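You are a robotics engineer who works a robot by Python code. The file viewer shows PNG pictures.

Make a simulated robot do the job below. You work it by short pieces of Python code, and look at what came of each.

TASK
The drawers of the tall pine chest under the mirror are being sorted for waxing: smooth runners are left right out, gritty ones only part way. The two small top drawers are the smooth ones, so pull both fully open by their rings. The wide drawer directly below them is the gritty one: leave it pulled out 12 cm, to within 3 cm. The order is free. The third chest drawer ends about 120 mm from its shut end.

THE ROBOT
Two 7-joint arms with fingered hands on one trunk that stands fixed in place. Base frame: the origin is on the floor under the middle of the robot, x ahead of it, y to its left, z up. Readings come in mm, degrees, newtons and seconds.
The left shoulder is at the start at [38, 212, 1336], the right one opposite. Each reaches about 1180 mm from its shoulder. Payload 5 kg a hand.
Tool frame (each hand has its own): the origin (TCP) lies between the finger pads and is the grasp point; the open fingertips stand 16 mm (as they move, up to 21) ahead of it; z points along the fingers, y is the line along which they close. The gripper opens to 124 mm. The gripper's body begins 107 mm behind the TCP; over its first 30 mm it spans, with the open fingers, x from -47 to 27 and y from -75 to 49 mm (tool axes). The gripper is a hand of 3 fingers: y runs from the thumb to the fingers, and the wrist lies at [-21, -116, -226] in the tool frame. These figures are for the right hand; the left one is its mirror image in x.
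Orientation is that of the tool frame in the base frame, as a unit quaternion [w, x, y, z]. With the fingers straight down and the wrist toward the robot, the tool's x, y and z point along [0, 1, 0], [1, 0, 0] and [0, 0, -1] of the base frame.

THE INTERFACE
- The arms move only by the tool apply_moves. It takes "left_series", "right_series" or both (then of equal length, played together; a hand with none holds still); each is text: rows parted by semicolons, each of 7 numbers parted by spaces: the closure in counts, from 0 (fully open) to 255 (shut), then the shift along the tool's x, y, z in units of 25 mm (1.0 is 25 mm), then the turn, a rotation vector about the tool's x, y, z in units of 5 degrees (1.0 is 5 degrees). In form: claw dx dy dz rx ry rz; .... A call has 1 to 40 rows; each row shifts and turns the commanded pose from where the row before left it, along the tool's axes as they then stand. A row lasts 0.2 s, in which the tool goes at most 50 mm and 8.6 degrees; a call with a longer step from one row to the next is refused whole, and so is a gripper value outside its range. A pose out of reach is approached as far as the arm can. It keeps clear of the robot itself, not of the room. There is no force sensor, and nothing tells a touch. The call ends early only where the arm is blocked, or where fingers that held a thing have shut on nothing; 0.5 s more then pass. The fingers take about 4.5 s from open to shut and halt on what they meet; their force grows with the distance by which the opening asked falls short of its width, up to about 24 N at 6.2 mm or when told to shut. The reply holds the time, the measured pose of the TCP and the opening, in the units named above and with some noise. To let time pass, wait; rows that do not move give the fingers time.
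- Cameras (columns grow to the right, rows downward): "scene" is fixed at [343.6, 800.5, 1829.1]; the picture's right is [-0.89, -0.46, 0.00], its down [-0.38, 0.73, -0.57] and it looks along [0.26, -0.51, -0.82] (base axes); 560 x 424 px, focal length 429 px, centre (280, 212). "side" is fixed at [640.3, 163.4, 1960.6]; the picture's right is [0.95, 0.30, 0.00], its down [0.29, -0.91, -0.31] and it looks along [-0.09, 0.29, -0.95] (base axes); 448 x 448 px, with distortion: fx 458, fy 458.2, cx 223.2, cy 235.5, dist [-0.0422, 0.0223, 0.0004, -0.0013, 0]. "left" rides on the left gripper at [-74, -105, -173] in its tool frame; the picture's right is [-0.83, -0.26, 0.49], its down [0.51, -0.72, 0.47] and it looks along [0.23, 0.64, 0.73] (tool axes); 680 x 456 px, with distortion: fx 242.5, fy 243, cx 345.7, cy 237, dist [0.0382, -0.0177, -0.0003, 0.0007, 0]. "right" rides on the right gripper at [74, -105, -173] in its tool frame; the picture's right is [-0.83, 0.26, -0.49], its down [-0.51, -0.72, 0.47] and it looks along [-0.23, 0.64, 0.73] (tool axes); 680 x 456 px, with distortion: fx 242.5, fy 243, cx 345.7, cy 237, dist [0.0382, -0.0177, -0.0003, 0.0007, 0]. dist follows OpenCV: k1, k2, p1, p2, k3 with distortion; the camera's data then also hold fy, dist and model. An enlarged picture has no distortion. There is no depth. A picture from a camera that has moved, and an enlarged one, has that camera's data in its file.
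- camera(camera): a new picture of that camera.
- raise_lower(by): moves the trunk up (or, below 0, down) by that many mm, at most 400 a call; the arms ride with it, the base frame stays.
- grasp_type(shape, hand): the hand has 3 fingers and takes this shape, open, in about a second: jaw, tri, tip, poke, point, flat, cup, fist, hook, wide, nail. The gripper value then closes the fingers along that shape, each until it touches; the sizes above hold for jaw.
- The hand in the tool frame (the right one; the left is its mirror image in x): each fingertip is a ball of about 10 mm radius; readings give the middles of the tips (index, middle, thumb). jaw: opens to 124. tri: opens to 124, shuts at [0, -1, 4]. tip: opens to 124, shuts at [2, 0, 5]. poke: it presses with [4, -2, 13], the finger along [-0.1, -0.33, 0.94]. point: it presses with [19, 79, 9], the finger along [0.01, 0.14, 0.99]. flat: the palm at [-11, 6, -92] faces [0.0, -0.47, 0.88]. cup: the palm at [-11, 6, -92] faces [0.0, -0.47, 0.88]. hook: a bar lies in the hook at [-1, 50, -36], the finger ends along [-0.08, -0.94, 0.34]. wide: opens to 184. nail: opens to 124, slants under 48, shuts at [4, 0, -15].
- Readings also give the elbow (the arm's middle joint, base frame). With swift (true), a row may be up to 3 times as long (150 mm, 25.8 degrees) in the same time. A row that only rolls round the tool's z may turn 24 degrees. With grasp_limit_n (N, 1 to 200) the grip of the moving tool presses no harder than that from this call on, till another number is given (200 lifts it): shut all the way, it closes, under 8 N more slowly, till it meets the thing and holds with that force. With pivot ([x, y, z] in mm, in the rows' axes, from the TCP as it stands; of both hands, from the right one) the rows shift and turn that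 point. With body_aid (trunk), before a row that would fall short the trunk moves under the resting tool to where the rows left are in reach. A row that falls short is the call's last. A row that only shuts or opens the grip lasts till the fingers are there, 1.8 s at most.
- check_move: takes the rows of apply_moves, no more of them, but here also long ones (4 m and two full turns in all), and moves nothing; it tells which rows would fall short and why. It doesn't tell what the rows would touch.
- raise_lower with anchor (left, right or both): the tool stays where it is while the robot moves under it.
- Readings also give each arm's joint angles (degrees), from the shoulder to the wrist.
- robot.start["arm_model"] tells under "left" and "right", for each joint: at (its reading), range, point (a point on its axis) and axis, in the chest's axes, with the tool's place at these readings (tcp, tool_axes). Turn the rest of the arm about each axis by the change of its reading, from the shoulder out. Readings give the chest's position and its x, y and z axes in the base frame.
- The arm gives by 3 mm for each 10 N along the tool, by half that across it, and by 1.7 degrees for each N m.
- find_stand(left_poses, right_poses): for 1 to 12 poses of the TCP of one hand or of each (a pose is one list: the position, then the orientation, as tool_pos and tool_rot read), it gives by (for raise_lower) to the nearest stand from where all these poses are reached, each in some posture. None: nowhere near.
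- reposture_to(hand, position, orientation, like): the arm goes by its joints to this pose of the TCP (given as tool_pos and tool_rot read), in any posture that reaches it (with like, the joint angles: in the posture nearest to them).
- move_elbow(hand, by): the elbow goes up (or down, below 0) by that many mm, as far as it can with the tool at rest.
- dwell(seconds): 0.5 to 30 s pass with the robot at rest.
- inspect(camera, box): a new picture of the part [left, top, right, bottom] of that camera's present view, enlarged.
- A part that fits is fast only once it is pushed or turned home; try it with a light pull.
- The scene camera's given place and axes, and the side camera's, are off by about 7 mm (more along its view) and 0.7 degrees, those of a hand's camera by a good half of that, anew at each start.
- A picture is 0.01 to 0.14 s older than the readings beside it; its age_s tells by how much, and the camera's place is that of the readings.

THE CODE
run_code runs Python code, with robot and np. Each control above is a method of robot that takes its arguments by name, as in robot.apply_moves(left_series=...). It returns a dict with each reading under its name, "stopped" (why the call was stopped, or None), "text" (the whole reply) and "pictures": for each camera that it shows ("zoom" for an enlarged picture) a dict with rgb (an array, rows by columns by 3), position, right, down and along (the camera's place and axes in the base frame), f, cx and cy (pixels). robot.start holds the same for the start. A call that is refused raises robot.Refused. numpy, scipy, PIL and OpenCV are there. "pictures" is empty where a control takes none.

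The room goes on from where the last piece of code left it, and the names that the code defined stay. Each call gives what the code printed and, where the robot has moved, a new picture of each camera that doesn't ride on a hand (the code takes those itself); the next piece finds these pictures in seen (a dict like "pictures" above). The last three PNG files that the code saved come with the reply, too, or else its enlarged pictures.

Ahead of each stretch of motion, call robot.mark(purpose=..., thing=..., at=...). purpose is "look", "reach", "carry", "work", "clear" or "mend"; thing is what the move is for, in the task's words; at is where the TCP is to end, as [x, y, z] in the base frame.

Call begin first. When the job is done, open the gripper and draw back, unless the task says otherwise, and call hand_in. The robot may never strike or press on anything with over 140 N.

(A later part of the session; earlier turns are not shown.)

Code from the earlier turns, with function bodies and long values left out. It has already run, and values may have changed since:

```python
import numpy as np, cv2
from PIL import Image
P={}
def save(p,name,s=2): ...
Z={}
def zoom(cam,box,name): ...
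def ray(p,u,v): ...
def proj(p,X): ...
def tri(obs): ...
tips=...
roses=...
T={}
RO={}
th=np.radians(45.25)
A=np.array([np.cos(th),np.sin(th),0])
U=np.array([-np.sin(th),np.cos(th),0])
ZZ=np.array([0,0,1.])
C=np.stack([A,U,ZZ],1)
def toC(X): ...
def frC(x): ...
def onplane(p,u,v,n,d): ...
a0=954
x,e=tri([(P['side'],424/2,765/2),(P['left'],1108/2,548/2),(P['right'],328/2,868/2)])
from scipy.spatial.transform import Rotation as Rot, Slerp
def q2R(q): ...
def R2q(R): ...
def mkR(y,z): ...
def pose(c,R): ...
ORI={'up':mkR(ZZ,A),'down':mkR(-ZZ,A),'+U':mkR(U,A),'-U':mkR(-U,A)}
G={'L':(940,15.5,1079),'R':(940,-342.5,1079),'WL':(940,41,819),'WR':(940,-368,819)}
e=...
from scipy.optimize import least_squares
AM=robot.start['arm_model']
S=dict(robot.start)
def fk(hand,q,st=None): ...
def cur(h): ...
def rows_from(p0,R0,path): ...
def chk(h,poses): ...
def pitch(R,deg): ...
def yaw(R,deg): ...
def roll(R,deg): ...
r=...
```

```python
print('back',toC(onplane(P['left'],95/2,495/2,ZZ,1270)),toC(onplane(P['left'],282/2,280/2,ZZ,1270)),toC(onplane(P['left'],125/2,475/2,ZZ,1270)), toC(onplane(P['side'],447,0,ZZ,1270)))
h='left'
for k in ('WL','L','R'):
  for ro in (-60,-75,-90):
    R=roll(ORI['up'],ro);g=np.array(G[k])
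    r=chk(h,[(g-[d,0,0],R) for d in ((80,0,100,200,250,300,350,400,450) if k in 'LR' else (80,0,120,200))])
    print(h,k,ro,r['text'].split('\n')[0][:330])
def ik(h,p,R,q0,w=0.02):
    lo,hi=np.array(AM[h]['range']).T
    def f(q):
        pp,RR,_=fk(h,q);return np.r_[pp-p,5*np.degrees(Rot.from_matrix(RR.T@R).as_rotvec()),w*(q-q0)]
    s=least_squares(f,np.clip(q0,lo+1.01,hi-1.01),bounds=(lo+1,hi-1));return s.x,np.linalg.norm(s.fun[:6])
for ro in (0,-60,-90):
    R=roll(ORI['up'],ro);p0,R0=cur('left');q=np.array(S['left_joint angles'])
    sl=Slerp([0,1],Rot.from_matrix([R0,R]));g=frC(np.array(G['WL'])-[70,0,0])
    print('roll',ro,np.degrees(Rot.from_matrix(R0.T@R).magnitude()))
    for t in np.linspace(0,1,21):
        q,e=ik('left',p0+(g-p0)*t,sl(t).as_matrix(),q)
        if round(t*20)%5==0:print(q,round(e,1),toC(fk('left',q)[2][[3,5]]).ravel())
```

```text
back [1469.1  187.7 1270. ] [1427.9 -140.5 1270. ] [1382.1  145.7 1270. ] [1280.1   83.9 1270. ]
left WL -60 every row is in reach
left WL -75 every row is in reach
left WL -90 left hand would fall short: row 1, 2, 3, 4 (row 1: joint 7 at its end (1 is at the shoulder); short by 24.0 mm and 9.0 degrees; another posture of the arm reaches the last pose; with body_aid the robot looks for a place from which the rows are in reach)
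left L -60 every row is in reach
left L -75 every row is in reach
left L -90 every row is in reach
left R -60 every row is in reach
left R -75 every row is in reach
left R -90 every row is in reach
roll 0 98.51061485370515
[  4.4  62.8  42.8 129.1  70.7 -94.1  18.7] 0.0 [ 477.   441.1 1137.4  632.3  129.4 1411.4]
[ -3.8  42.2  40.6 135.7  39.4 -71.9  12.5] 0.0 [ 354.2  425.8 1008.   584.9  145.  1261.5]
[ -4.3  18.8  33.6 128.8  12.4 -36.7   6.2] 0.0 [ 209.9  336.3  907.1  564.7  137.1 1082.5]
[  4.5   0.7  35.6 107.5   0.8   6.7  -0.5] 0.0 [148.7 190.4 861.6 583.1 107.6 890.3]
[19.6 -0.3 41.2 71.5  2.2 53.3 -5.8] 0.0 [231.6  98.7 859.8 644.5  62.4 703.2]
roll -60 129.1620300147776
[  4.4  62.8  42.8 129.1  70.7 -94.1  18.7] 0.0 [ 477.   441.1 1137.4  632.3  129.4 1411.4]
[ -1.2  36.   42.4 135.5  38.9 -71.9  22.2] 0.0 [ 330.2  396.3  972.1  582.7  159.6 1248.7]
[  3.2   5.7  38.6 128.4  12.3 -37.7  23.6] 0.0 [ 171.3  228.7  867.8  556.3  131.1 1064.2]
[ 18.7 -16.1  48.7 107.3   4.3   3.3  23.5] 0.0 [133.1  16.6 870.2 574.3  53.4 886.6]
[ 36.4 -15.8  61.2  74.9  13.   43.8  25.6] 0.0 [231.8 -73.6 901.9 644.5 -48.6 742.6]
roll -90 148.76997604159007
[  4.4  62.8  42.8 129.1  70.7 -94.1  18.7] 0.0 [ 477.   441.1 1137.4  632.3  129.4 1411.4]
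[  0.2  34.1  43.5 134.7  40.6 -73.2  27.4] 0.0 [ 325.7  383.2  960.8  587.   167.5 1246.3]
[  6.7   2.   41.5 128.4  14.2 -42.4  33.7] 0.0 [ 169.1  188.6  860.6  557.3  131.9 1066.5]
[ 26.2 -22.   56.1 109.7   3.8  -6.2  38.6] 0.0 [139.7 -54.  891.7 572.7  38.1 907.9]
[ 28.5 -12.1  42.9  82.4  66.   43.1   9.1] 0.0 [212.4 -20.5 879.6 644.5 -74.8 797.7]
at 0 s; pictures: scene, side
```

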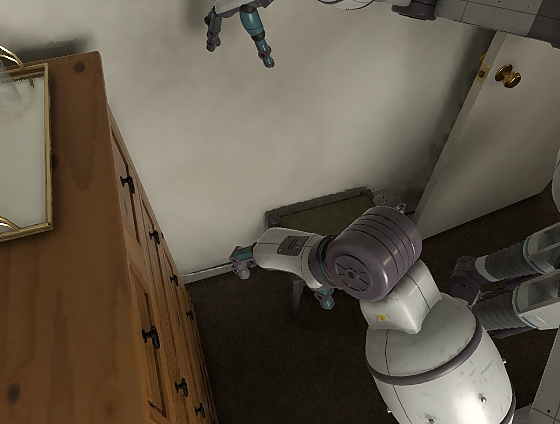

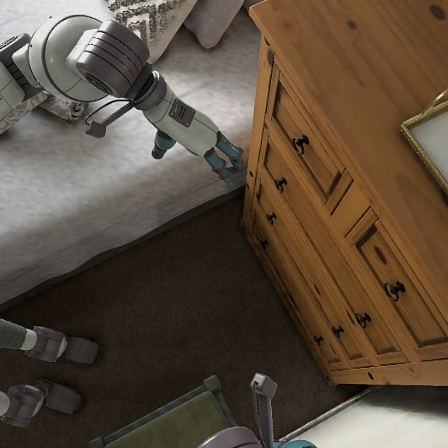

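```python
RG=roll(ORI['up'],-65)
def prof(n,ramp=3):
    v=np.array([min(1,(i+0.7)/ramp,(n-i-0.3)/ramp) for i in range(n)]);return np.cumsum(v)/v.sum()
CMD={'p':cur('left')[0],'R':cur('left')[1],'c':0}
def line(c1,R1,cl,n,ramp=3):
    p0,R0,c0=CMD['p'],CMD['R'],CMD['c'];p1=frC(c1)
    sl=Slerp([0,1],Rot.from_matrix([R0,R1]))
    return [(p0+(p1-p0)*t,sl(min(t,1)).as_matrix(),c0+(cl-c0)*t) for t in prof(n,ramp)]
def tipsC(st=None):
    st=st or S;p=np.array(st['left_tool_pos']);R=q2R(st['left_tool_rot']);return toC(np.array(st['left_fingertips'])@R.T+p)
def report():
    p,R=cur('left');print('tcp',toC(p),'cmd',toC(CMD['p']),'roterr',np.degrees(Rot.from_matrix(CMD['R'].T@R).as_rotvec()),'w',S['left_gripper_width']);print('tips',tipsC().round(1).tolist(),S['left_fingertips']);print('q',S['left_joint angles'],'elbow',toC(S['left_elbow']),'right',toC(S['right_tool_pos']),toC(S['right_elbow']),'chest',S['chest position'])
def go(path,**kw):
    r=robot.apply_moves(left_series=rows_from(CMD['p'],CMD['R'],path),**kw)
    S.update(r);CMD['p'],CMD['R'],CMD['c']=path[-1]
    print('stopped',r['stopped'],'clock',r['clock'])
    if r['stopped']:print(r['text'])
    report();return r
pre=np.array([865,41,819.])-3.5*toC(RG[:,0])*0.5
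path=line(pre,RG,110,20)
c=robot.check_move(left_series=rows_from(CMD['p'],CMD['R'],path));print(c['text'])
if 'every row is in reach' in c['text']:
    robot.mark(purpose='reach',thing='left ring of the wide drawer',at=frC(pre).tolist())
    r=go(path);print(r['text']);print(r['pictures'].keys())
    P['left1']=robot.camera(camera='left')['pictures']['left'];save(P['left1'],'left1.png')
```

```text
every row is in reach
left fingertips at the last pose, as now bent (base frame): [[541.0, 689.0, 860.0], [534.0, 697.0, 837.0], [629.0, 599.0, 791.0]]
stopped None clock 4.5
tcp [865.4  38.7 822.6] cmd [865.   40.3 820.6] roterr [-0.3 -0.   0.1] w 71.4
tips [[870.1, 75.8, 848.3], [870.6, 85.8, 827.9], [869.7, -2.9, 802.3]] [[-7.5, 44.5, 4.9], [15.2, 44.9, 5.4], [0.8, -46.3, 4.1]]
q [37.7, -17.6, 63.2, 76.7, 13.8, 41.6, 27.9] elbow [228.4 -90.6 909.9] right [ 629.6 -501.5 1251.9] [ 157.9 -560.6 1277.6] chest [17.9, 1.0, 1341.5]
clock: 4.5
left_tool_pos: [581.8, 641.8, 822.6]
left_tool_rot: [0.578, -0.125, 0.695, 0.409]
left_gripper_width: 71.4
left_shape: jaw
left_fingertips: [[-7.5, 44.5, 4.9], [15.2, 44.9, 5.4], [0.8, -46.3, 4.1]]
left_joint angles: [37.7, -17.6, 63.2, 76.7, 13.8, 41.6, 27.9]
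left_elbow: [225.1, 98.4, 909.9]
right_tool_pos: [799.4, 94.1, 1251.9]
right_tool_rot: [0.001, 0.707, 0.707, 0.0]
right_gripper_width: 123.9
right_shape: jaw
right_fingertips: [[8.9, 71.1, 4.1], [-15.5, 71.3, 5.0], [0.0, -72.2, 1.6]]
right_joint angles: [97.0, 12.1, -59.5, 86.4, 43.2, -100.2, 57.1]
right_elbow: [509.3, -282.5, 1277.6]
left joints allow a turn about the tool's z of: [360.0, -30.0]
trunk travel left (down, up): [-521.0, 43.0]
chest position: [17.9, 1.0, 1341.5]
chest axes: [[0.9607, 0.0, -0.2775], [0.0, 1.0, 0.0], [0.2775, 0.0, 0.9607]]
dict_keys([])
at 5 s; pictures: scene, side, left1.png
```

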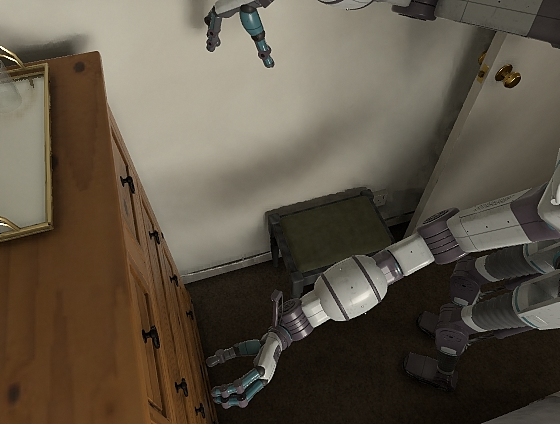

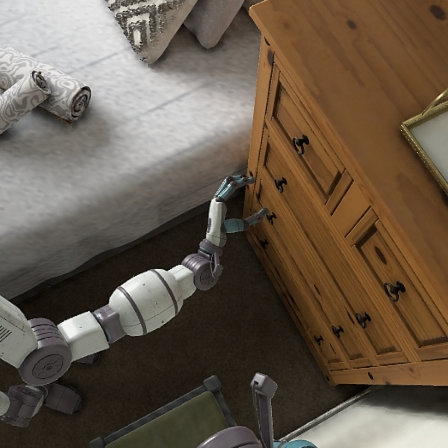

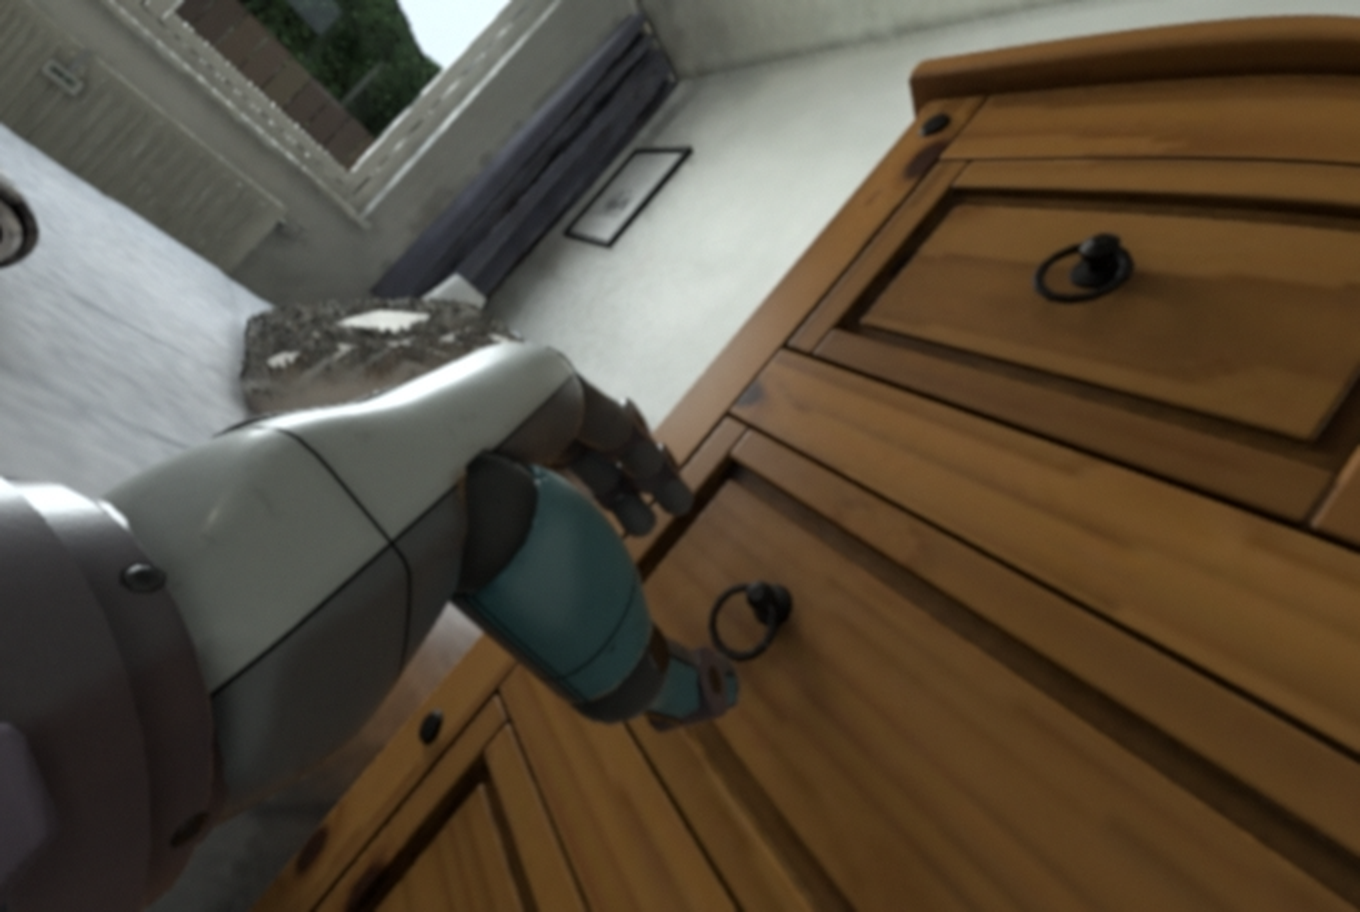

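```python
S1=dict(S)
def zoom(cam,box,name,marks=None):
    r=robot.inspect(camera=cam,box=[int(round(b)) for b in box])
    p=r['pictures']['zoom']; Z[name]=p
    im=np.ascontiguousarray(np.asarray(p['rgb']).astype(np.uint8)).copy()
    if marks is not None:
        for c,rad in marks:
            X=frC(c);o=np.array(p['position']);d=X-o;d/=np.linalg.norm(d);e1=np.cross(d,[0.3,0.2,1]);e1/=np.linalg.norm(e1);e2=np.cross(d,e1)
            for uv in proj(p,np.array([X+rad*(np.cos(t)*e1+np.sin(t)*e2) for t in np.linspace(0,2*np.pi,24,endpoint=False)])):
                cv2.circle(im,(int(round(uv[0])),int(round(uv[1]))),1,(0,255,0),-1)
    Image.fromarray(im).save(name+'.png')
    return p
mk=[(t,10) for t in tipsC()]
zoom('left',[338,283,413,333],'l1_WL')
zoom('left',[505,108,580,158],'l1_L')
zoom('left',[290,222,365,272],'l1_f',mk)
```

```text
at 5 s; pictures: l1_WL.png, l1_L.png, l1_f.png
```

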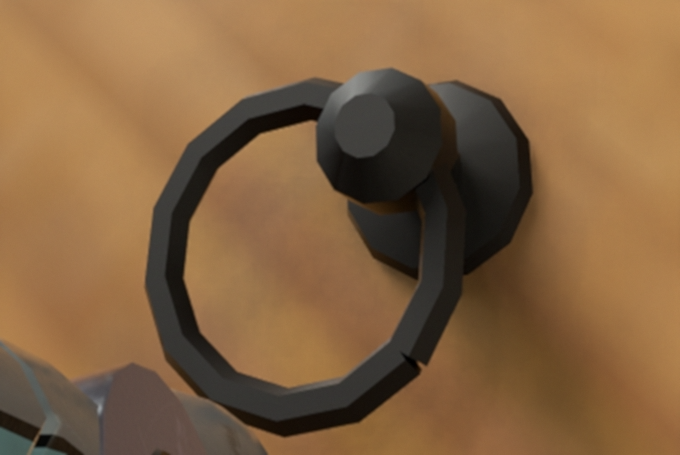

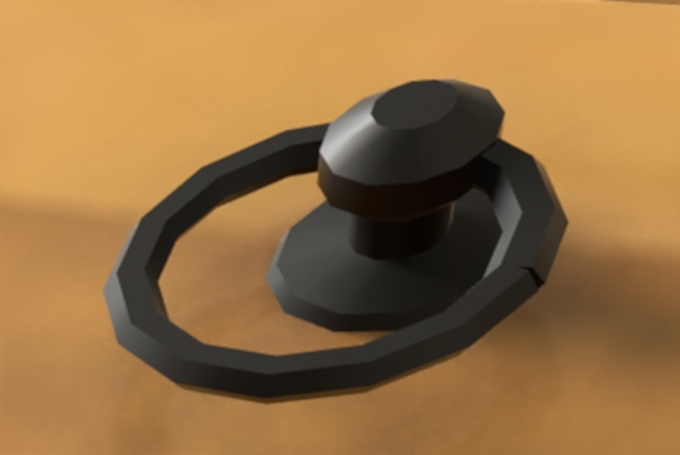

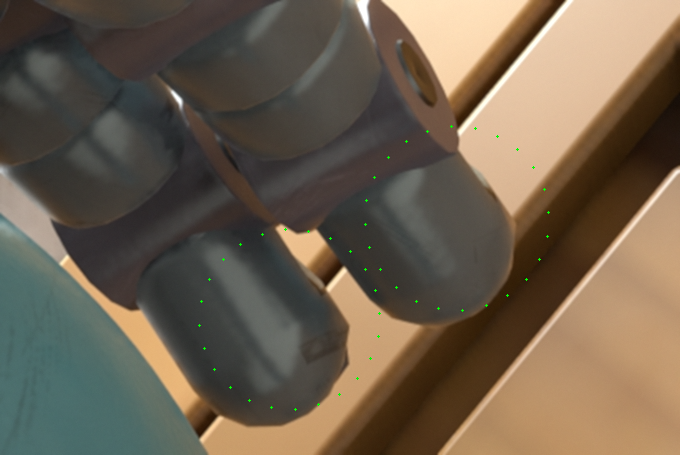

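```python
zoom('side',[228,162,298,232],'s1_f',mk)
zoom('scene',[165,345,255,413],'c1_f',mk)
zoom('left',[310,318,385,368],'l1_t',mk)
```

```text
at 5 s; pictures: s1_f.png, c1_f.png, l1_t.png
```

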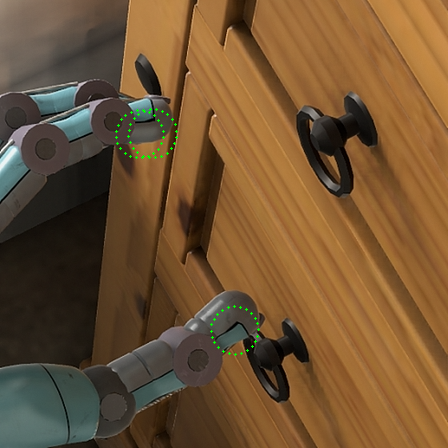

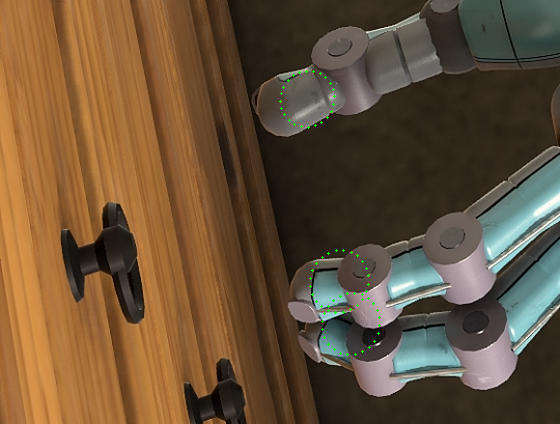

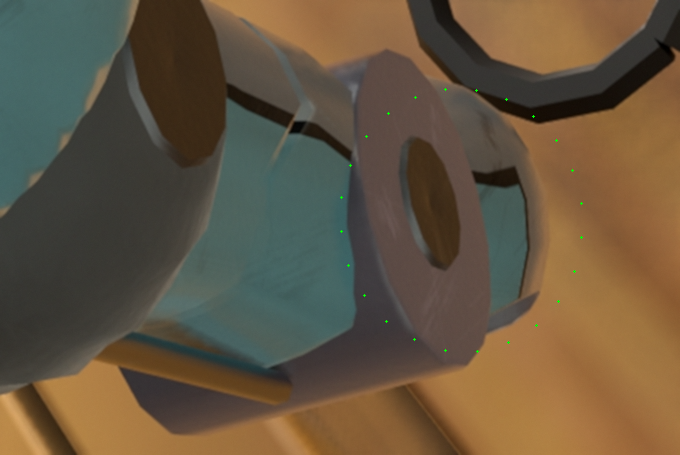

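```python
def camof(n):return {'s':0,'c':1,'l':2,'r':3}[n[0]]
tips['WL'].append(('l1_WL',364,126));tips['L'].append(('l1_L',414,104))
roses['WL'].append(('l1_WL',440,179))
t1=tipsC(S1)
FO=[('l1_f',435,246,t1[0]),('l1_f',272,350,t1[1]),('l1_t',430,207,t1[2]),('s1_f',148,118,t1[0]),('s1_f',232,317,t1[2]),('c1_f',285,108,t1[2]),('c1_f',315,284,t1[0]),('c1_f',326,335,t1[1])]
def corr(p,e):
    M=np.stack([p['right'],p['down'],p['along']],1);M2=M@Rot.from_rotvec(np.radians(e[3:])).as_matrix()
    q=dict(p);q['position']=np.array(p['position'])+M@e[:3];q['right'],q['down'],q['along']=M2.T;return q
def model(x):
    a,uc,dth,zt,zw,wt,ww,dep=x
    Rm=Rot.from_rotvec([0,0,np.radians(dth)]).as_matrix()
    t={k:np.array([a,uc,0])+Rm@np.array(v) for k,v in dict(L=(0,wt,zt),R=(0,-wt,zt),WL=(0,ww,zw),WR=(0,-ww,zw)).items()}
    return t,{k:v+Rm@np.array([dep,0,0]) for k,v in t.items()}
def rres(n,u,v,X,E):
    p=corr(Z[n],E[camof(n)]);X=frC(X);d=(X-p['position'])@p['along'];return (proj(p,X)[0]-[u,v])*d/p['f']
def BA():
    def f(x):
        E=x[8:].reshape(4,6);t,ro=model(x[:8]);r=[]
        for k in t:
            for n,u,v in tips[k]:r+=list(rres(n,u,v,t[k],E)/0.4)
            for n,u,v in roses[k]:r+=list(rres(n,u,v,ro[k],E)/0.7)
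        for n,u,v,X in FO:r+=list(rres(n,u,v,X,E)/1.3)
        r+=list((E/np.array([[5,5,8,.5,.5,.5]]*2+[[3,3,4,.3,.3,.3]]*2)).ravel());return np.array(r)
    s=least_squares(f,np.r_[932,-163,0,1097,837,179,204,23,np.zeros(24)])
    print(np.round(s.x[:8],2).tolist(),np.sqrt(np.diag(np.linalg.inv(s.jac.T@s.jac)))[:8]);print(s.x[8:].reshape(4,6).round(2).tolist());print(s.fun)
    return s.x
X=BA();E=X[8:].reshape(4,6);TT,RR_=model(X[:8]);print(TT,RR_)
def cz(n):return corr(Z[n],E[camof(n)])
# ring plane and centre from wire-centre points
W={'l1_WL':('WL',[(318,99),(250,113),(202,158),(172,212),(165,280),(183,343),(227,392),(286,412),(350,400),(412,358),(440,290),(443,215)]),
'l1_L':('L',[(300,147),(222,175),(157,225),(132,285),(142,330),(190,363),(270,378),(365,366),(450,330),(528,272),(535,225),(512,172)])}
def f(x):
    r=[]
    for n,(k,pts) in W.items():
        for q in pts:
            y=toC(onplane(cz(n),*q,A,TT[k][0]+x[0]))-TT[k];r.append(np.hypot(y[1]-x[1],y[2]-x[2])-x[3])
    return r
s=least_squares(f,[8,0,-19,20]);print('ring',s.x,np.std(s.fun))
```

```text
[928.41, -167.41, -0.07, 1097.67, 836.14, 180.59, 206.39, 22.42] [0.8 0.7 0.2 1.1 0.7 0.4 0.4 0.2]
[[1.13, 0.84, -5.98, -0.27, -0.07, 0.14], [6.43, 1.9, -0.9, 0.2, 0.19, 0.18], [3.21, -3.14, -7.94, -0.03, -0.17, 0.35], [2.23, -1.17, 5.51, -0.11, 0.15, 0.23]]
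[ 0.1  0.7  0.1  1.1  0.4 -0.4 -0.1 -0.2 -0.3 -0.4 -0.2 -0.4  0.2 -0.4  0.4 -1.2 -0.6 -0.3  0.7  0.6 -0.1 -0.3  0.   0.5  1.1  1.7 -0.4 -0.7  0.3 -0.1 -0.2
 -0.4  0.5  0.3 -0.4  0.2 -0.6 -0.2 -0.7 -0.  -0.7 -0.   0.   1.1 -0.4  0.1 -0.2  0.9 -0.  -0.5  0.4 -0.2 -0.1  0.   0.2 -0.3  0.4 -0.8  0.   0.3  1.2  0.1
  0.6 -1.  -0.3 -0.9  0.   0.7  0.3 -1.5  0.2  0.2 -0.7 -0.5 -0.1  0.3  1.3  0.4 -0.1  0.4  0.4  0.4  1.1 -1.  -2.  -0.1 -0.6  1.2  0.7 -0.4  1.4 -0.4  0.5
  0.8]
{'L': array([ 928.6,   13.2, 1097.7]), 'R': array([ 928.2, -348. , 1097.7]), 'WL': array([928.7,  39. , 836.1]), 'WR': array([ 928.1, -373.8,  836.1])} {'L': array([ 951.1,   13.1, 1097.7]), 'R': array([ 950.6, -348. , 1097.7]), 'WL': array([951.1,  38.9, 836.1]), 'WR': array([ 950.6, -373.8,  836.1])}
ring [  7.1   0.2 -16.7  18.9] 0.25273967245091117
at 5 s; pictures: none, as the robot has not moved
```

```python
def gpos(k):return TT[k]+[7.1,0.1,-16.7]-3*toC(RG[:,0])-0.8*toC(RG[:,1])
def off():return toC(CMD['p'])-toC(S['left_tool_pos'])
g=gpos('WL');print(g,off())
robot.mark(purpose='reach',thing='left ring of the wide drawer',at=frC(g).tolist())
path=line(g+off(),RG,125,5,2)
path+= [(path[-1][0],RG,255)]
r=go(path)
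def look(tag,half=45):
    for cam,n,hw,hh in (('side','s',half,half),('scene','c',half*1.32,half),('left','l',75,50)):
        p=robot.camera(camera=cam)['pictures'][cam];u,v=proj(p,np.array(S['left_tool_pos']))[0];H,Wd=p['rgb'].shape[:2]
        u=np.clip(u,hw,Wd-hw);v=np.clip(v,hh,H-hh)
        zoom(cam,[u-hw,v-hh,u+hw,v+hh],n+tag)
look('2',35)
```

```text
[935.8  37.1 821.8] [-0.4  1.6 -2. ]
stopped None clock 8.4
tcp [934.7  45.3 824.1] cmd [935.4  38.7 819.8] roterr [-0.8 -0.2 -0. ] w 22.1
tips [[938.1, 57.9, 838.6], [937.0, 67.8, 817.2], [933.8, 38.2, 820.4]] [[-7.8, 17.5, 3.7], [15.8, 17.5, 2.5], [0.4, -8.0, -1.0]]
q [37.2, -6.6, 52.6, 66.0, 30.2, 46.4, 18.4] elbow [291.5 -34.6 896.6] right [ 629.6 -500.8 1253.5] [ 160.3 -559.7 1280.1] chest [17.9, -1.2, 1341.7]
at 9 s; pictures: scene, side, s2.png, c2.png, l2.png
```

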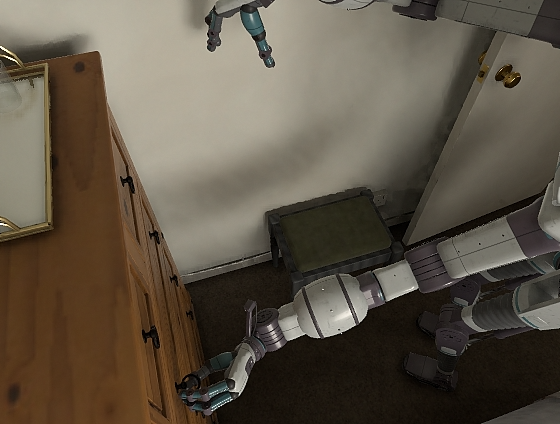

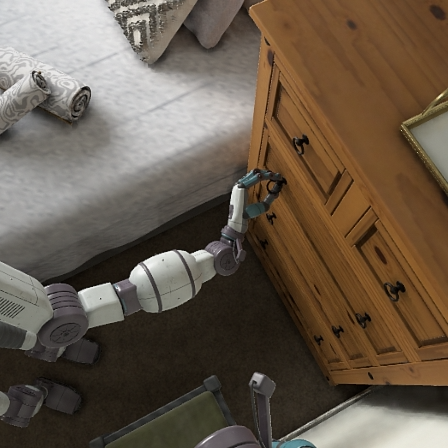

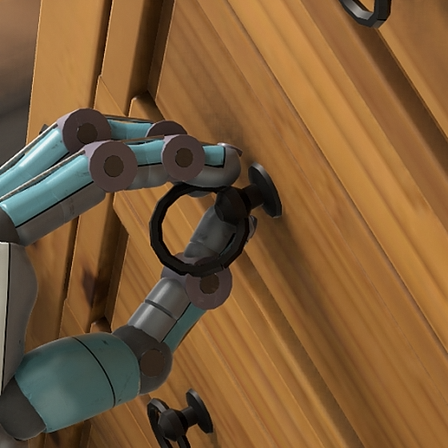

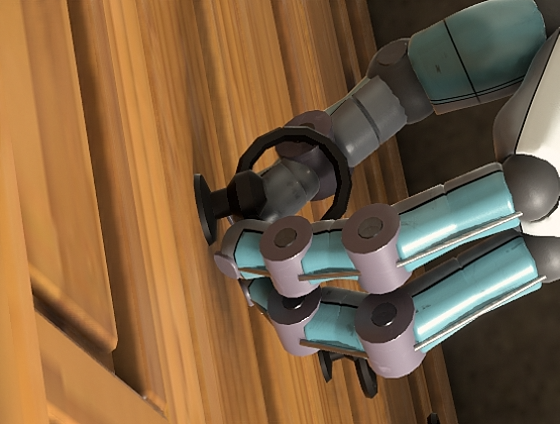

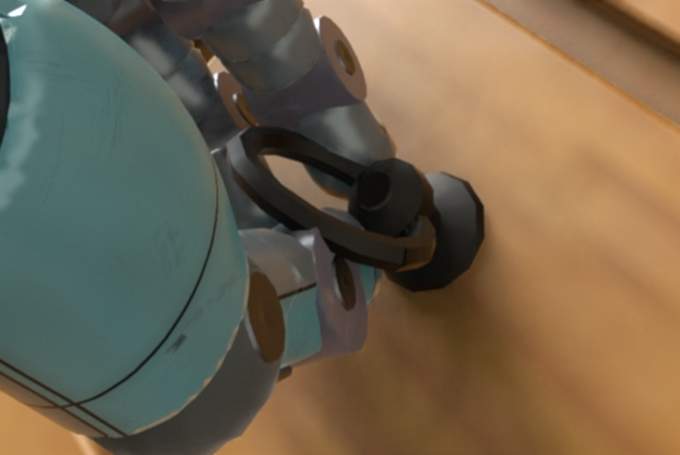

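```python
print(r['text'])
def ringpts(hinge,phi,n=200,off_=16.7):
    d=np.array([-np.sin(np.radians(phi)),0,-np.cos(np.radians(phi))]);t=np.linspace(0,2*np.pi,n,endpoint=False)
    return hinge+off_*d+18.9*(np.outer(np.cos(t),d)+np.outer(np.sin(t),[0,1,0]))
obs={'s2':[(156,225),(162,203),(180,189),(168,257),(195,270),(225,258),(240,238)],'c2':[(295,133),(325,142),(344,170),(342,197),(265,139),(246,158)],'l2':[(243,160),(262,195),(300,225),(350,245),(395,255),(275,140),(320,156)]}
def f(x):
    Q=ringpts(TT['WL']+[7.1+x[1],0,0],x[0],1500,x[2])@C.T;rr=[]
    for n,pts in obs.items():
        p=cz(n);uv=proj(p,Q);s=((Q[0]-p['position'])@p['along'])/p['f']
        rr+=[np.min(np.linalg.norm(uv-q,axis=1))*s for q in pts]
    return rr+[x[1]*2]
s=least_squares(f,[85,0,16.7],diff_step=1e-3);print(s.x,s.fun)
```

```text
clock: 8.4
left_tool_pos: [625.9, 695.7, 824.1]
left_tool_rot: [0.579, -0.128, 0.692, 0.412]
left_gripper_width: 22.1
left_shape: jaw
left_fingertips: [[-7.8, 17.5, 3.7], [15.8, 17.5, 2.5], [0.4, -8.0, -1.0]]
left_joint angles: [37.2, -6.6, 52.6, 66.0, 30.2, 46.4, 18.4]
left_elbow: [229.8, 182.6, 896.6]
right_tool_pos: [798.9, 94.6, 1253.5]
right_tool_rot: [0.001, 0.707, 0.707, 0.0]
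right_gripper_width: 123.9
right_shape: jaw
right_fingertips: [[8.9, 71.1, 4.1], [-15.5, 71.3, 5.0], [0.0, -72.2, 1.6]]
right_joint angles: [97.1, 12.1, -59.4, 86.4, 43.2, -100.2, 57.1]
right_elbow: [510.4, -280.2, 1280.1]
left joints allow a turn about the tool's z of: [360.0, -60.0]
trunk travel left (down, up): [-521.0, 43.0]
chest position: [17.9, -1.2, 1341.7]
chest axes: [[0.9609, 0.0001, -0.2768], [-0.0001, 1.0, 0.0001], [0.2768, -0.0001, 0.9609]]
[73.1 -0.1 16.6] [ 0.7  0.2  0.4  0.7  0.2  0.5  0.3  0.5  0.2  0.7  0.2  0.3  0.3  0.4  0.6  0.7  0.2  0.7  0.7  0.5 -0.2]
at 9 s; pictures: none, as the robot has not moved
```

```python
RU=ORI['up']
o=np.array([-0.4,1.6,-2.0])
th0=toC(CMD['p']+RG@np.array([0,-11,4]));th1=np.array([909.5,37,830.5])+o+toC(RU@np.array([0,-23.5,4]))
n=11;pr=prof(n-2,2);path=[]
for i in range(n):
    op=min(1,(i+1)/4);cl=255-52*op
    t=prof(n,2)[i];rt=0 if i<2 else pr[i-2]
    R=roll(RU,-65*(1-rt));tp=th0+(th1-th0)*t;tp[1]=th0[1]+(th1[1]-th0[1])*min(1,(i+1)/5)
    path.append((frC(tp)-R@np.array([0,-11-12.5*min(1,(i+1)/5),4]),R,cl))
path.append((path[-1][0],RU,255))
print(np.array([toC(p[0]) for p in path]))
c=robot.check_move(left_series=rows_from(CMD['p'],CMD['R'],path));print(c['text'])
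if 'every row is in reach' in c['text']:
    robot.mark(purpose='mend',thing='left ring of the wide drawer',at=path[-1][0].tolist())
    r=go(path);look('3',35)
```

```text
[[934.4  42.9 820.5]
 [932.   47.2 820.6]
 [929.2  51.  821.5]
 [926.4  53.7 823.9]
 [923.6  55.4 827. ]
 [920.8  52.7 828.3]
 [918.   49.7 829.2]
 [915.3  46.4 829.6]
 [912.5  42.9 829.4]
 [910.1  39.9 828.8]
 [909.1  38.6 828.5]
 [909.1  38.6 828.5]]
every row is in reach
left fingertips at the last pose, as now bent (base frame): [[623.0, 671.0, 847.0], [604.0, 685.0, 842.0], [611.0, 673.0, 824.0]]
Traceback (most recent call last):
  File "code19", line 16, in <module>
    r=go(path);look('3',35)
  File "code13", line 15, in go
    r=robot.apply_moves(left_series=rows_from(CMD['p'],CMD['R'],path),**kw)
Refused: row 5 steps farther than a row can; nothing moved
at 9 s; pictures: scene, side
```

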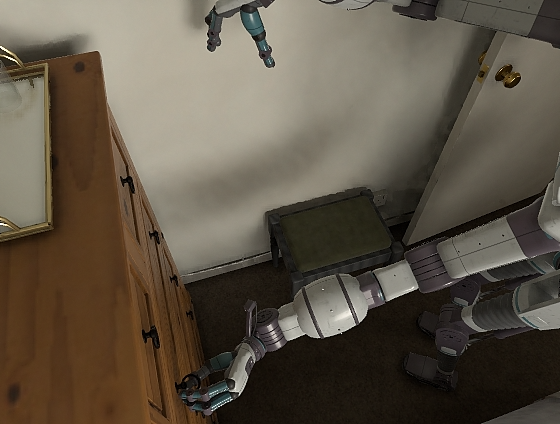

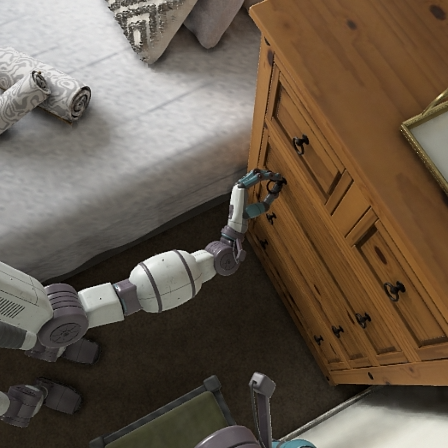

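```python
n=12;pr=prof(n-2,2);path=[]
for i in range(n):
    op=min(1,(i+1)/4);cl=255-52*op
    t=prof(n,2)[i];rt=0 if i<2 else pr[i-2]
    R=roll(RU,-65*(1-rt));tp=th0+(th1-th0)*t;tp[1]=th0[1]+(th1[1]-th0[1])*min(1,(i+1)/5)
    path.append((frC(tp)-R@np.array([0,-11-12.5*min(1,(i+1)/5),4]),R,cl))
path.append((path[-1][0],RU,255))
robot.mark(purpose='mend',thing='left ring of the wide drawer',at=path[-1][0].tolist())
r=go(path);look('3',35)
```

```text
stopped None clock 13.6
tcp [910.1  39.  832.7] cmd [909.1  38.6 828.5] roterr [-0.6  0.3  0.1] w 2.5
tips [[913.1, 30.8, 840.8], [914.9, 53.9, 843.5], [912.1, 37.4, 824.6]] [[-8.2, 8.1, 3.1], [14.9, 10.7, 5.0], [-1.7, -8.1, 1.9]]
q [19.9, 7.6, 32.5, 67.1, 15.5, 54.3, -13.6] elbow [277.8 138.4 867.7] right [ 630.  -500.6 1250.9] [ 160.3 -559.7 1280.1] chest [17.9, -0.9, 1342.2]
at 14 s; pictures: scene, side, s3.png, c3.png, l3.png
```

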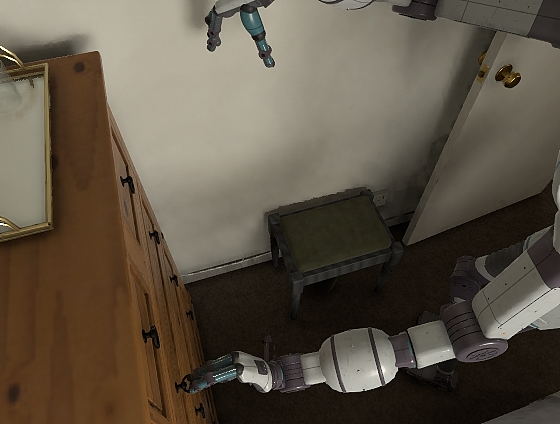

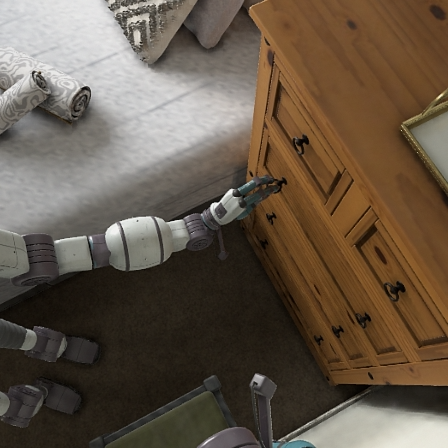

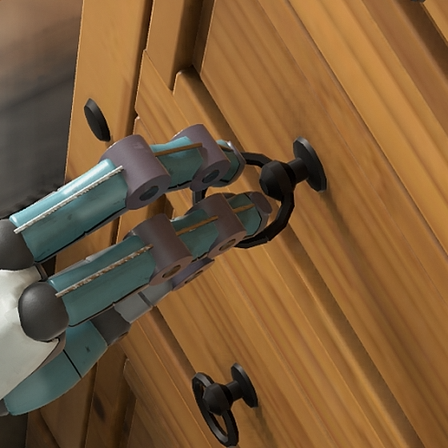

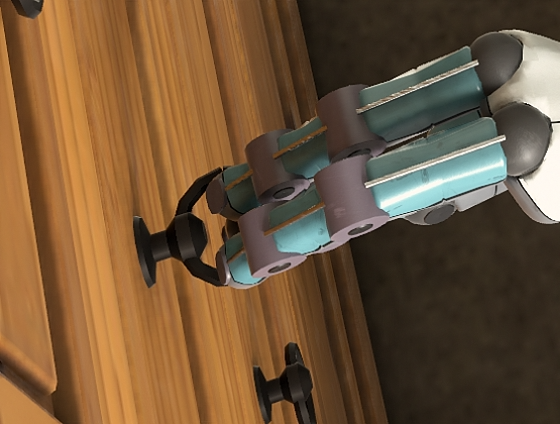

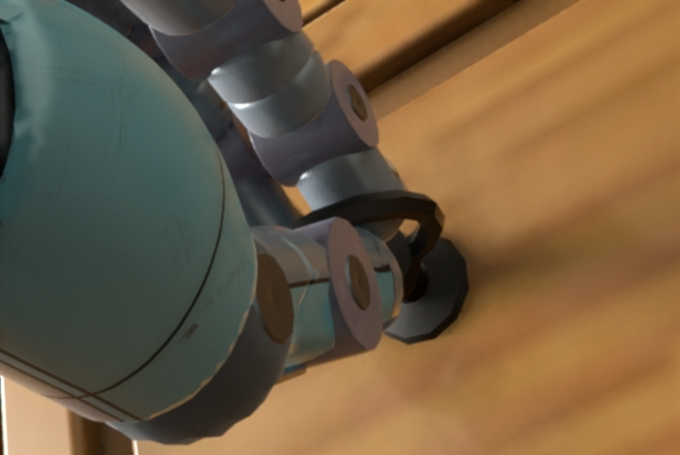

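```python
tgt=toC(CMD['p'])-[124,0,0]
robot.mark(purpose='work',thing='wide drawer, pulled out 12 cm by its ring',at=frC(tgt).tolist())
r=go(line(tgt,RU,255,11,2));look('4',35)
```

```text
stopped None clock 16.3
tcp [789.3  39.7 832.8] cmd [785.1  38.6 828.5] roterr [-0.6  0.3  0.1] w 1.5
tips [[792.9, 33.1, 839.7], [794.0, 55.6, 844.4], [792.0, 39.6, 824.2]] [[-6.6, 6.9, 3.6], [15.9, 11.5, 4.9], [-0.1, -8.6, 2.6]]
q [7.2, -0.1, 29.5, 83.5, 19.3, 53.8, -18.6] elbow [159.3 164.1 857.7] right [ 630.3 -500.3 1251.1] [ 160.3 -559.7 1280.1] chest [18.0, -0.4, 1342.1]
at 16 s; pictures: scene, side, s4.png, c4.png, l4.png
```

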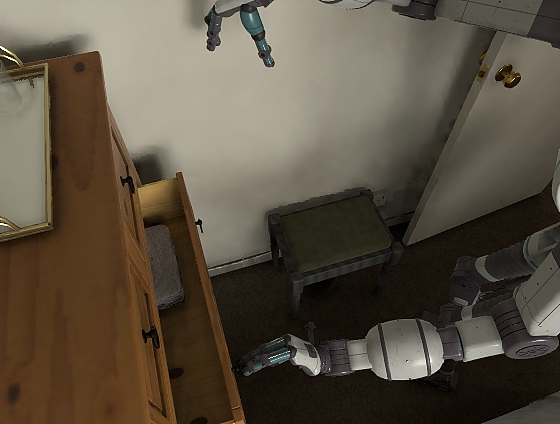

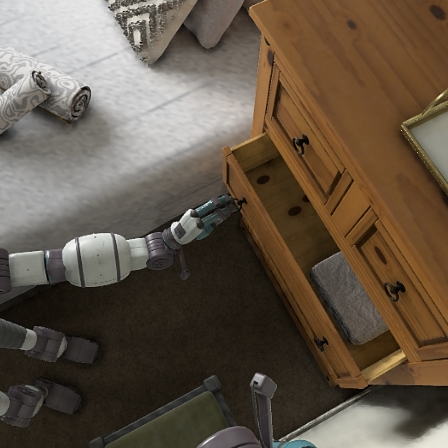

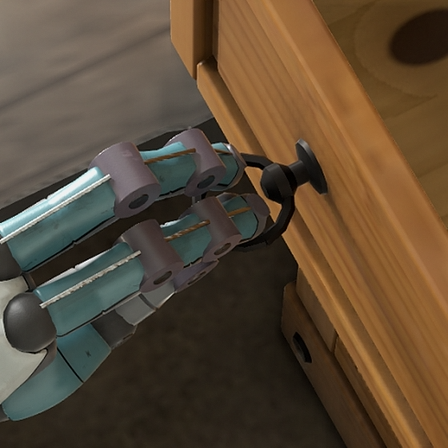

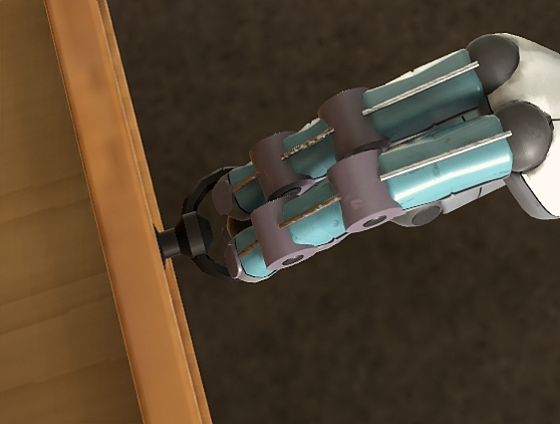

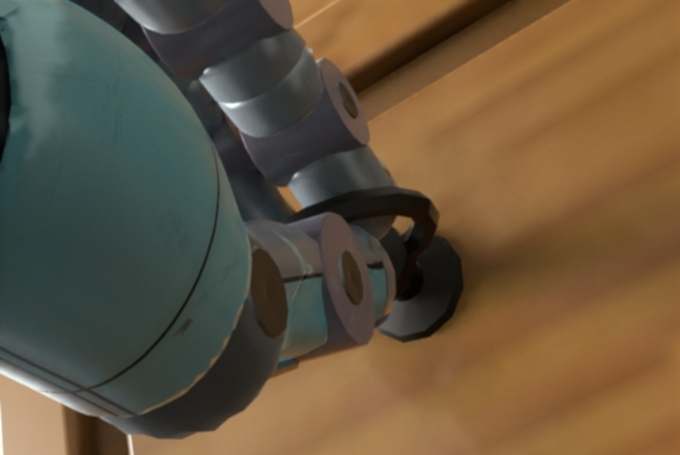

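```python
p0=toC(CMD['p'])
path=[(frC(p0+[da,0,dz]),RU,255-11.3*(i+1)) for i,(da,dz) in enumerate([(1,0),(2,-0.5),(2,-1),(0,-2),(-7,-3),(-17,-4),(-24,-4)])]
robot.mark(purpose='clear',thing='left ring of the wide drawer',at=path[-1][0].tolist())
r=go(path)
def bez(c1,c2,c3,cl,n,ramp=3,R=None):
    c0=toC(CMD['p']);t=np.linspace(0,1,400)[:,None]
    B=(1-t)**3*c0+3*(1-t)**2*t*np.array(c1)+3*(1-t)*t**2*np.array(c2)+t**3*np.array(c3)
    s=np.r_[0,np.cumsum(np.linalg.norm(np.diff(B,axis=0),axis=1))];s/=s[-1]
    return [(frC([np.interp(x,s,B[:,j]) for j in range(3)]),CMD['R'],CMD['c']+(cl-CMD['c'])*min(1,(i+1)/4)) for i,x in enumerate(prof(n,ramp))]
pre=np.array([875,-350,1083.7])+o
path=bez([745,0,900],[760,-350,1100],pre,144,15)
c=robot.check_move(left_series=rows_from(CMD['p'],CMD['R'],path+[(frC(pre+[d,0,0]),RU,144) for d in (30,62,0,-100,-200,-300,-400)]));print(c['text'])
if 'every row is in reach' in c['text']:
    robot.mark(purpose='reach',thing='ring of the right small top drawer',at=frC(pre).tolist())
    r=go(path)
    def lookat(tag,c,half=35,marks=None):
        for cam,n,hw,hh in (('side','s',half,half),('scene','c',half*1.32,half),('left','l',60,40)):
            p=robot.camera(camera=cam)['pictures'][cam];u,v=proj(p,frC(c))[0];H,Wd=p['rgb'].shape[:2]
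            u=np.clip(u,hw,Wd-hw);v=np.clip(v,hh,H-hh)
            zoom(cam,[u-hw,v-hh,u+hw,v+hh],n+tag,marks)
    lookat('5',TT['R']-[15,0,15],45)
    for n in ('s5','c5','l5'):print(n,proj(cz(n),frC(TT['R'])),proj(cz(n),tipsC()@C.T).ravel())
```

```text
stopped None clock 18.7
tcp [761.9  38.1 825.5] cmd [761.1  38.6 824.5] roterr [-0.1  0.2  0. ] w 37.7
tips [[767.5, 29.7, 854.7], [766.5, 53.0, 854.8], [764.1, 38.7, 796.0]] [[-8.4, 29.2, 5.6], [14.9, 29.3, 4.7], [0.6, -29.5, 2.2]]
q [4.5, -1.0, 27.8, 85.3, 21.0, 54.8, -19.9] elbow [135.1 175.6 860.3] right [ 630.4 -500.3 1250.7] [ 160.3 -559.7 1280.1] chest [18.3, 0.8, 1342.1]
every row is in reach
left fingertips at the last pose, as now bent (base frame): [[591.0, 90.0, 1111.0], [574.0, 107.0, 1111.0], [584.0, 95.0, 1052.0]]
stopped None clock 22.3
tcp [ 874.3 -348.  1083.1] cmd [ 874.6 -348.4 1081.7] roterr [-0.1 -0.1  0. ] w 53.1
tips [[878.8, -355.3, 1118.8], [878.3, -331.1, 1118.8], [877.0, -348.2, 1045.5]] [[-7.2, 35.7, 4.6], [17.0, 35.7, 4.0], [-0.2, -37.6, 2.6]]
q [39.4, 12.5, -13.6, 80.6, 69.4, 57.0, -77.6] elbow [397.1  33.9 917.3] right [ 630.6 -500.6 1251.1] [ 160.3 -559.7 1280.1] chest [18.6, 0.7, 1342.1]
s5 [[264.7 183.4]] [186.7 249.7 150.4 194.4 116.8 264.9]
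c5 [[219.  203.4]] [311.7 137.7 320.6 175.4 353.8 245.8]
l5 [[337.4 186.2]] [209.8 -21.6  98.3  43.7 290.2 389.9]
at 22 s; pictures: scene, side, s5.png, c5.png, l5.png
```

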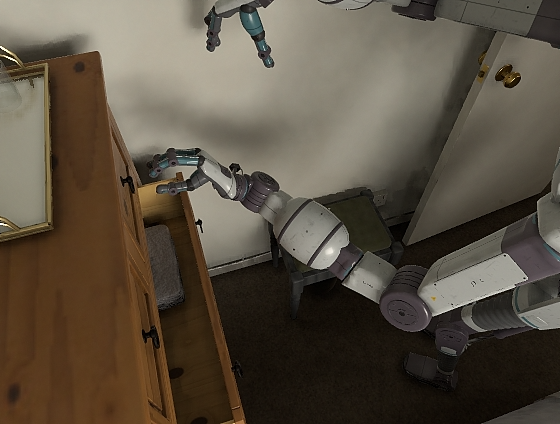

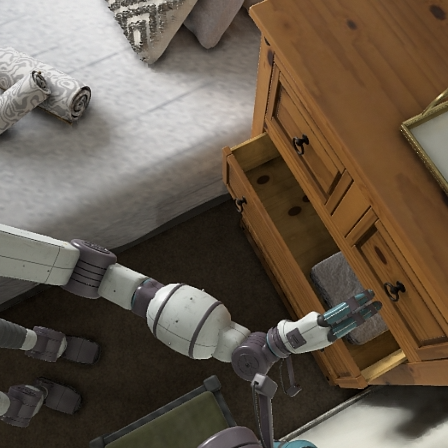

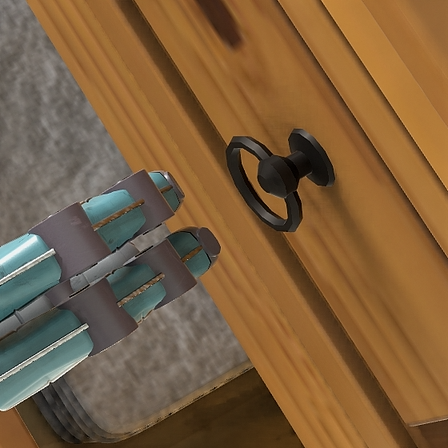

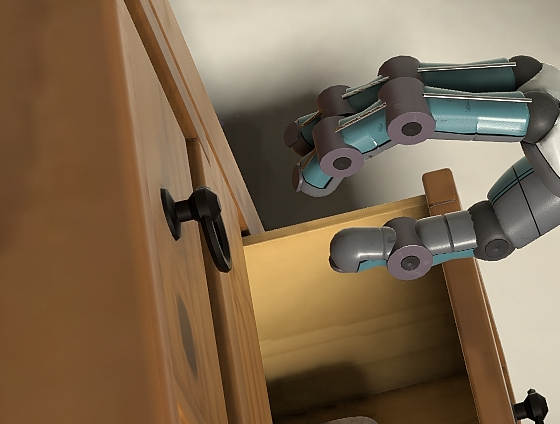

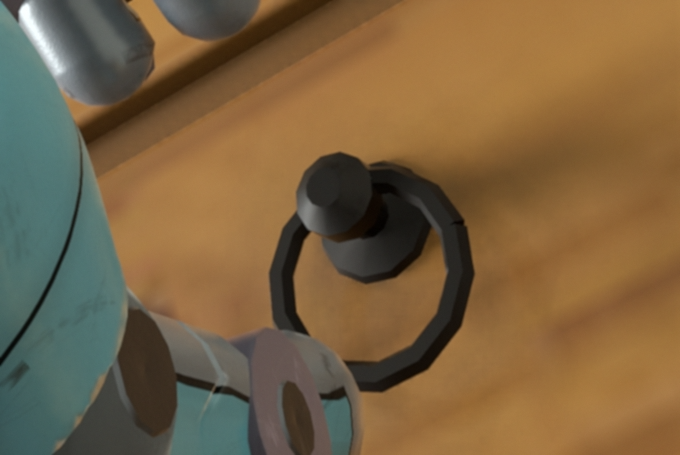

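```python
t5=tipsC()
tips['R']+= [('l5',326,186)]
FO+=[('l5',102,52,t5[1]),('l5',208,-12,t5[0]),('c5',352,250,t5[2]),('c5',317,177,t5[1]),('s5',188,252,t5[0]),('s5',153,196,t5[1])]
X=BA();E=X[8:].reshape(4,6);TT,RR_=model(X[:8]);print(TT)
x,e=tri([(cz('l5'),326,186),(cz('c_R'),303,183),(cz('s_R'),191,241)]);print(toC(x),e)
print(toC(Z['l5']['position'])-toC(S['left_tool_pos']), off())
```

```text
[927.53, -167.04, -0.22, 1098.78, 837.01, 180.14, 206.05, 22.39] [0.4 0.3 0.1 0.5 0.5 0.2 0.2 0.2]
[[0.66, -1.02, -4.84, -0.33, -0.07, 0.29], [5.63, 0.82, -1.02, 0.13, 0.29, 0.27], [3.79, -4.63, -8.77, -0.13, -0.23, 0.37], [2.31, -1.08, 3.95, -0.15, 0.18, 0.17]]
[ 0.   0.6  0.1  1.1  0.6 -0.5 -0.1 -0.2 -0.3 -0.4 -0.3 -0.4  0.  -0.4  0.4 -1.  -0.6 -0.1  0.6 -0.4  0.8  0.5 -0.1 -0.3 -0.   0.6  1.1  1.8 -0.4 -0.7  0.4
 -0.2 -0.4 -0.4  0.4  0.3 -0.4  0.1 -0.6 -0.3 -0.7 -0.2 -0.7 -0.1 -0.1  1.2 -0.4  0.2 -0.1  1.  -0.  -0.4  0.5 -0.2 -0.1  0.1 -0.1  0.5  0.2 -0.1 -0.3  0.9
  1.3  0.4  0.9 -0.7 -0.6 -0.8 -0.1  0.8  0.2 -1.4 -0.7 -0.4  0.  -0.5 -0.2 -1.3  0.4 -0.2  0.5 -0.3  0.1 -0.1  0.1 -0.2 -0.6 -0.7 -0.1  0.6  1.1  0.2 -0.1
  0.3  0.6  0.5  1.3 -1.5 -2.2 -0.4 -0.8  1.2  0.8 -0.4  1.  -0.5  0.6  0.6]
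{'L': array([ 928.2,   13.1, 1098.8]), 'R': array([ 926.9, -347.2, 1098.8]), 'WL': array([928.3,  39. , 837. ]), 'WR': array([ 926.8, -373.1,  837. ])}
[ 926.9 -347.  1098.6] [0.2 0.2 0.2]
[-172.5  -72.  -106.4] [ 0.3 -0.4 -1.4]
at 22 s; pictures: none, as the robot has not moved
```

```python
def scoop(hinge,o):
    Rp=pitch(RU,-3)
    def P_(out,down,cl,R):
        return frC(hinge+[-out,-1,-down]+o)-R@np.array([0,-37.6+(cl-144)*0.253,2.6])
    path=line(toC(P_(-5.5,51.5,144,Rp)),Rp,144,5,2.5)
    path.append((P_(-5.7,48,144,Rp),Rp,144))
    path.append((P_(-5.5,44.5,148,Rp),Rp,150))
    sched=[(-4,41.8),(-1,39),(3,36),(7.5,33),(12.5,29.8),(17.5,26.6),(21.5,23.4),(23,20.5)]
    for i,(out,down) in enumerate(sched):
        cl=148+10.5*(i+1);R=pitch(RU,-3*(1-(i+1)/len(sched)))
        path.append((P_(out,down,cl,R),R,cl+2))
    path.append((path[-1][0],RU,255))
    return path
hR=np.array([934.0,-347.1,1098.7])
path=scoop(hR,np.array([0.2,-0.2,-1.2]))
print(np.array([np.r_[toC(p[0]),p[2]] for p in path]))
robot.mark(purpose='reach',thing='ring of the right small top drawer',at=path[-1][0].tolist())
r=go(path);look('6',35)
```

```text
[[ 880.4 -348.4 1081.9  144. ]
 [ 894.5 -348.4 1082.3  144. ]
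 [ 915.2 -348.3 1082.8  144. ]
 [ 929.3 -348.3 1083.2  144. ]
 [ 935.1 -348.3 1083.4  144. ]
 [ 935.3 -348.3 1086.9  144. ]
 [ 935.2 -348.3 1089.4  150. ]
 [ 934.  -348.3 1089.5  160.5]
 [ 931.4 -348.3 1089.6  171. ]
 [ 927.7 -348.3 1090.   181.5]
 [ 923.4 -348.3 1090.4  192. ]
 [ 918.6 -348.3 1090.9  202.5]
 [ 913.8 -348.3 1091.5  213. ]
 [ 910.  -348.3 1092.1  223.5]
 [ 908.6 -348.3 1092.3  234. ]
 [ 908.6 -348.3 1092.3  255. ]]
stopped None clock 26.2
tcp [ 910.  -348.1 1095.2] cmd [ 908.6 -348.3 1092.3] roterr [-0.2 -0.1  0.2] w 8.7
tips [[912.8, -355.9, 1106.4], [914.3, -331.5, 1108.8], [910.0, -349.2, 1092.9]] [[-7.8, 11.2, 2.9], [16.6, 13.5, 4.4], [-1.2, -2.3, 0.0]]
q [42.7, 13.8, -13.1, 76.6, 69.8, 55.7, -75.6] elbow [422.3  27.8 935.4] right [ 630.2 -500.5 1251.2] [ 160.3 -559.7 1280.1] chest [18.1, 0.5, 1342.2]
at 26 s; pictures: scene, side, s6.png, c6.png, l6.png
```

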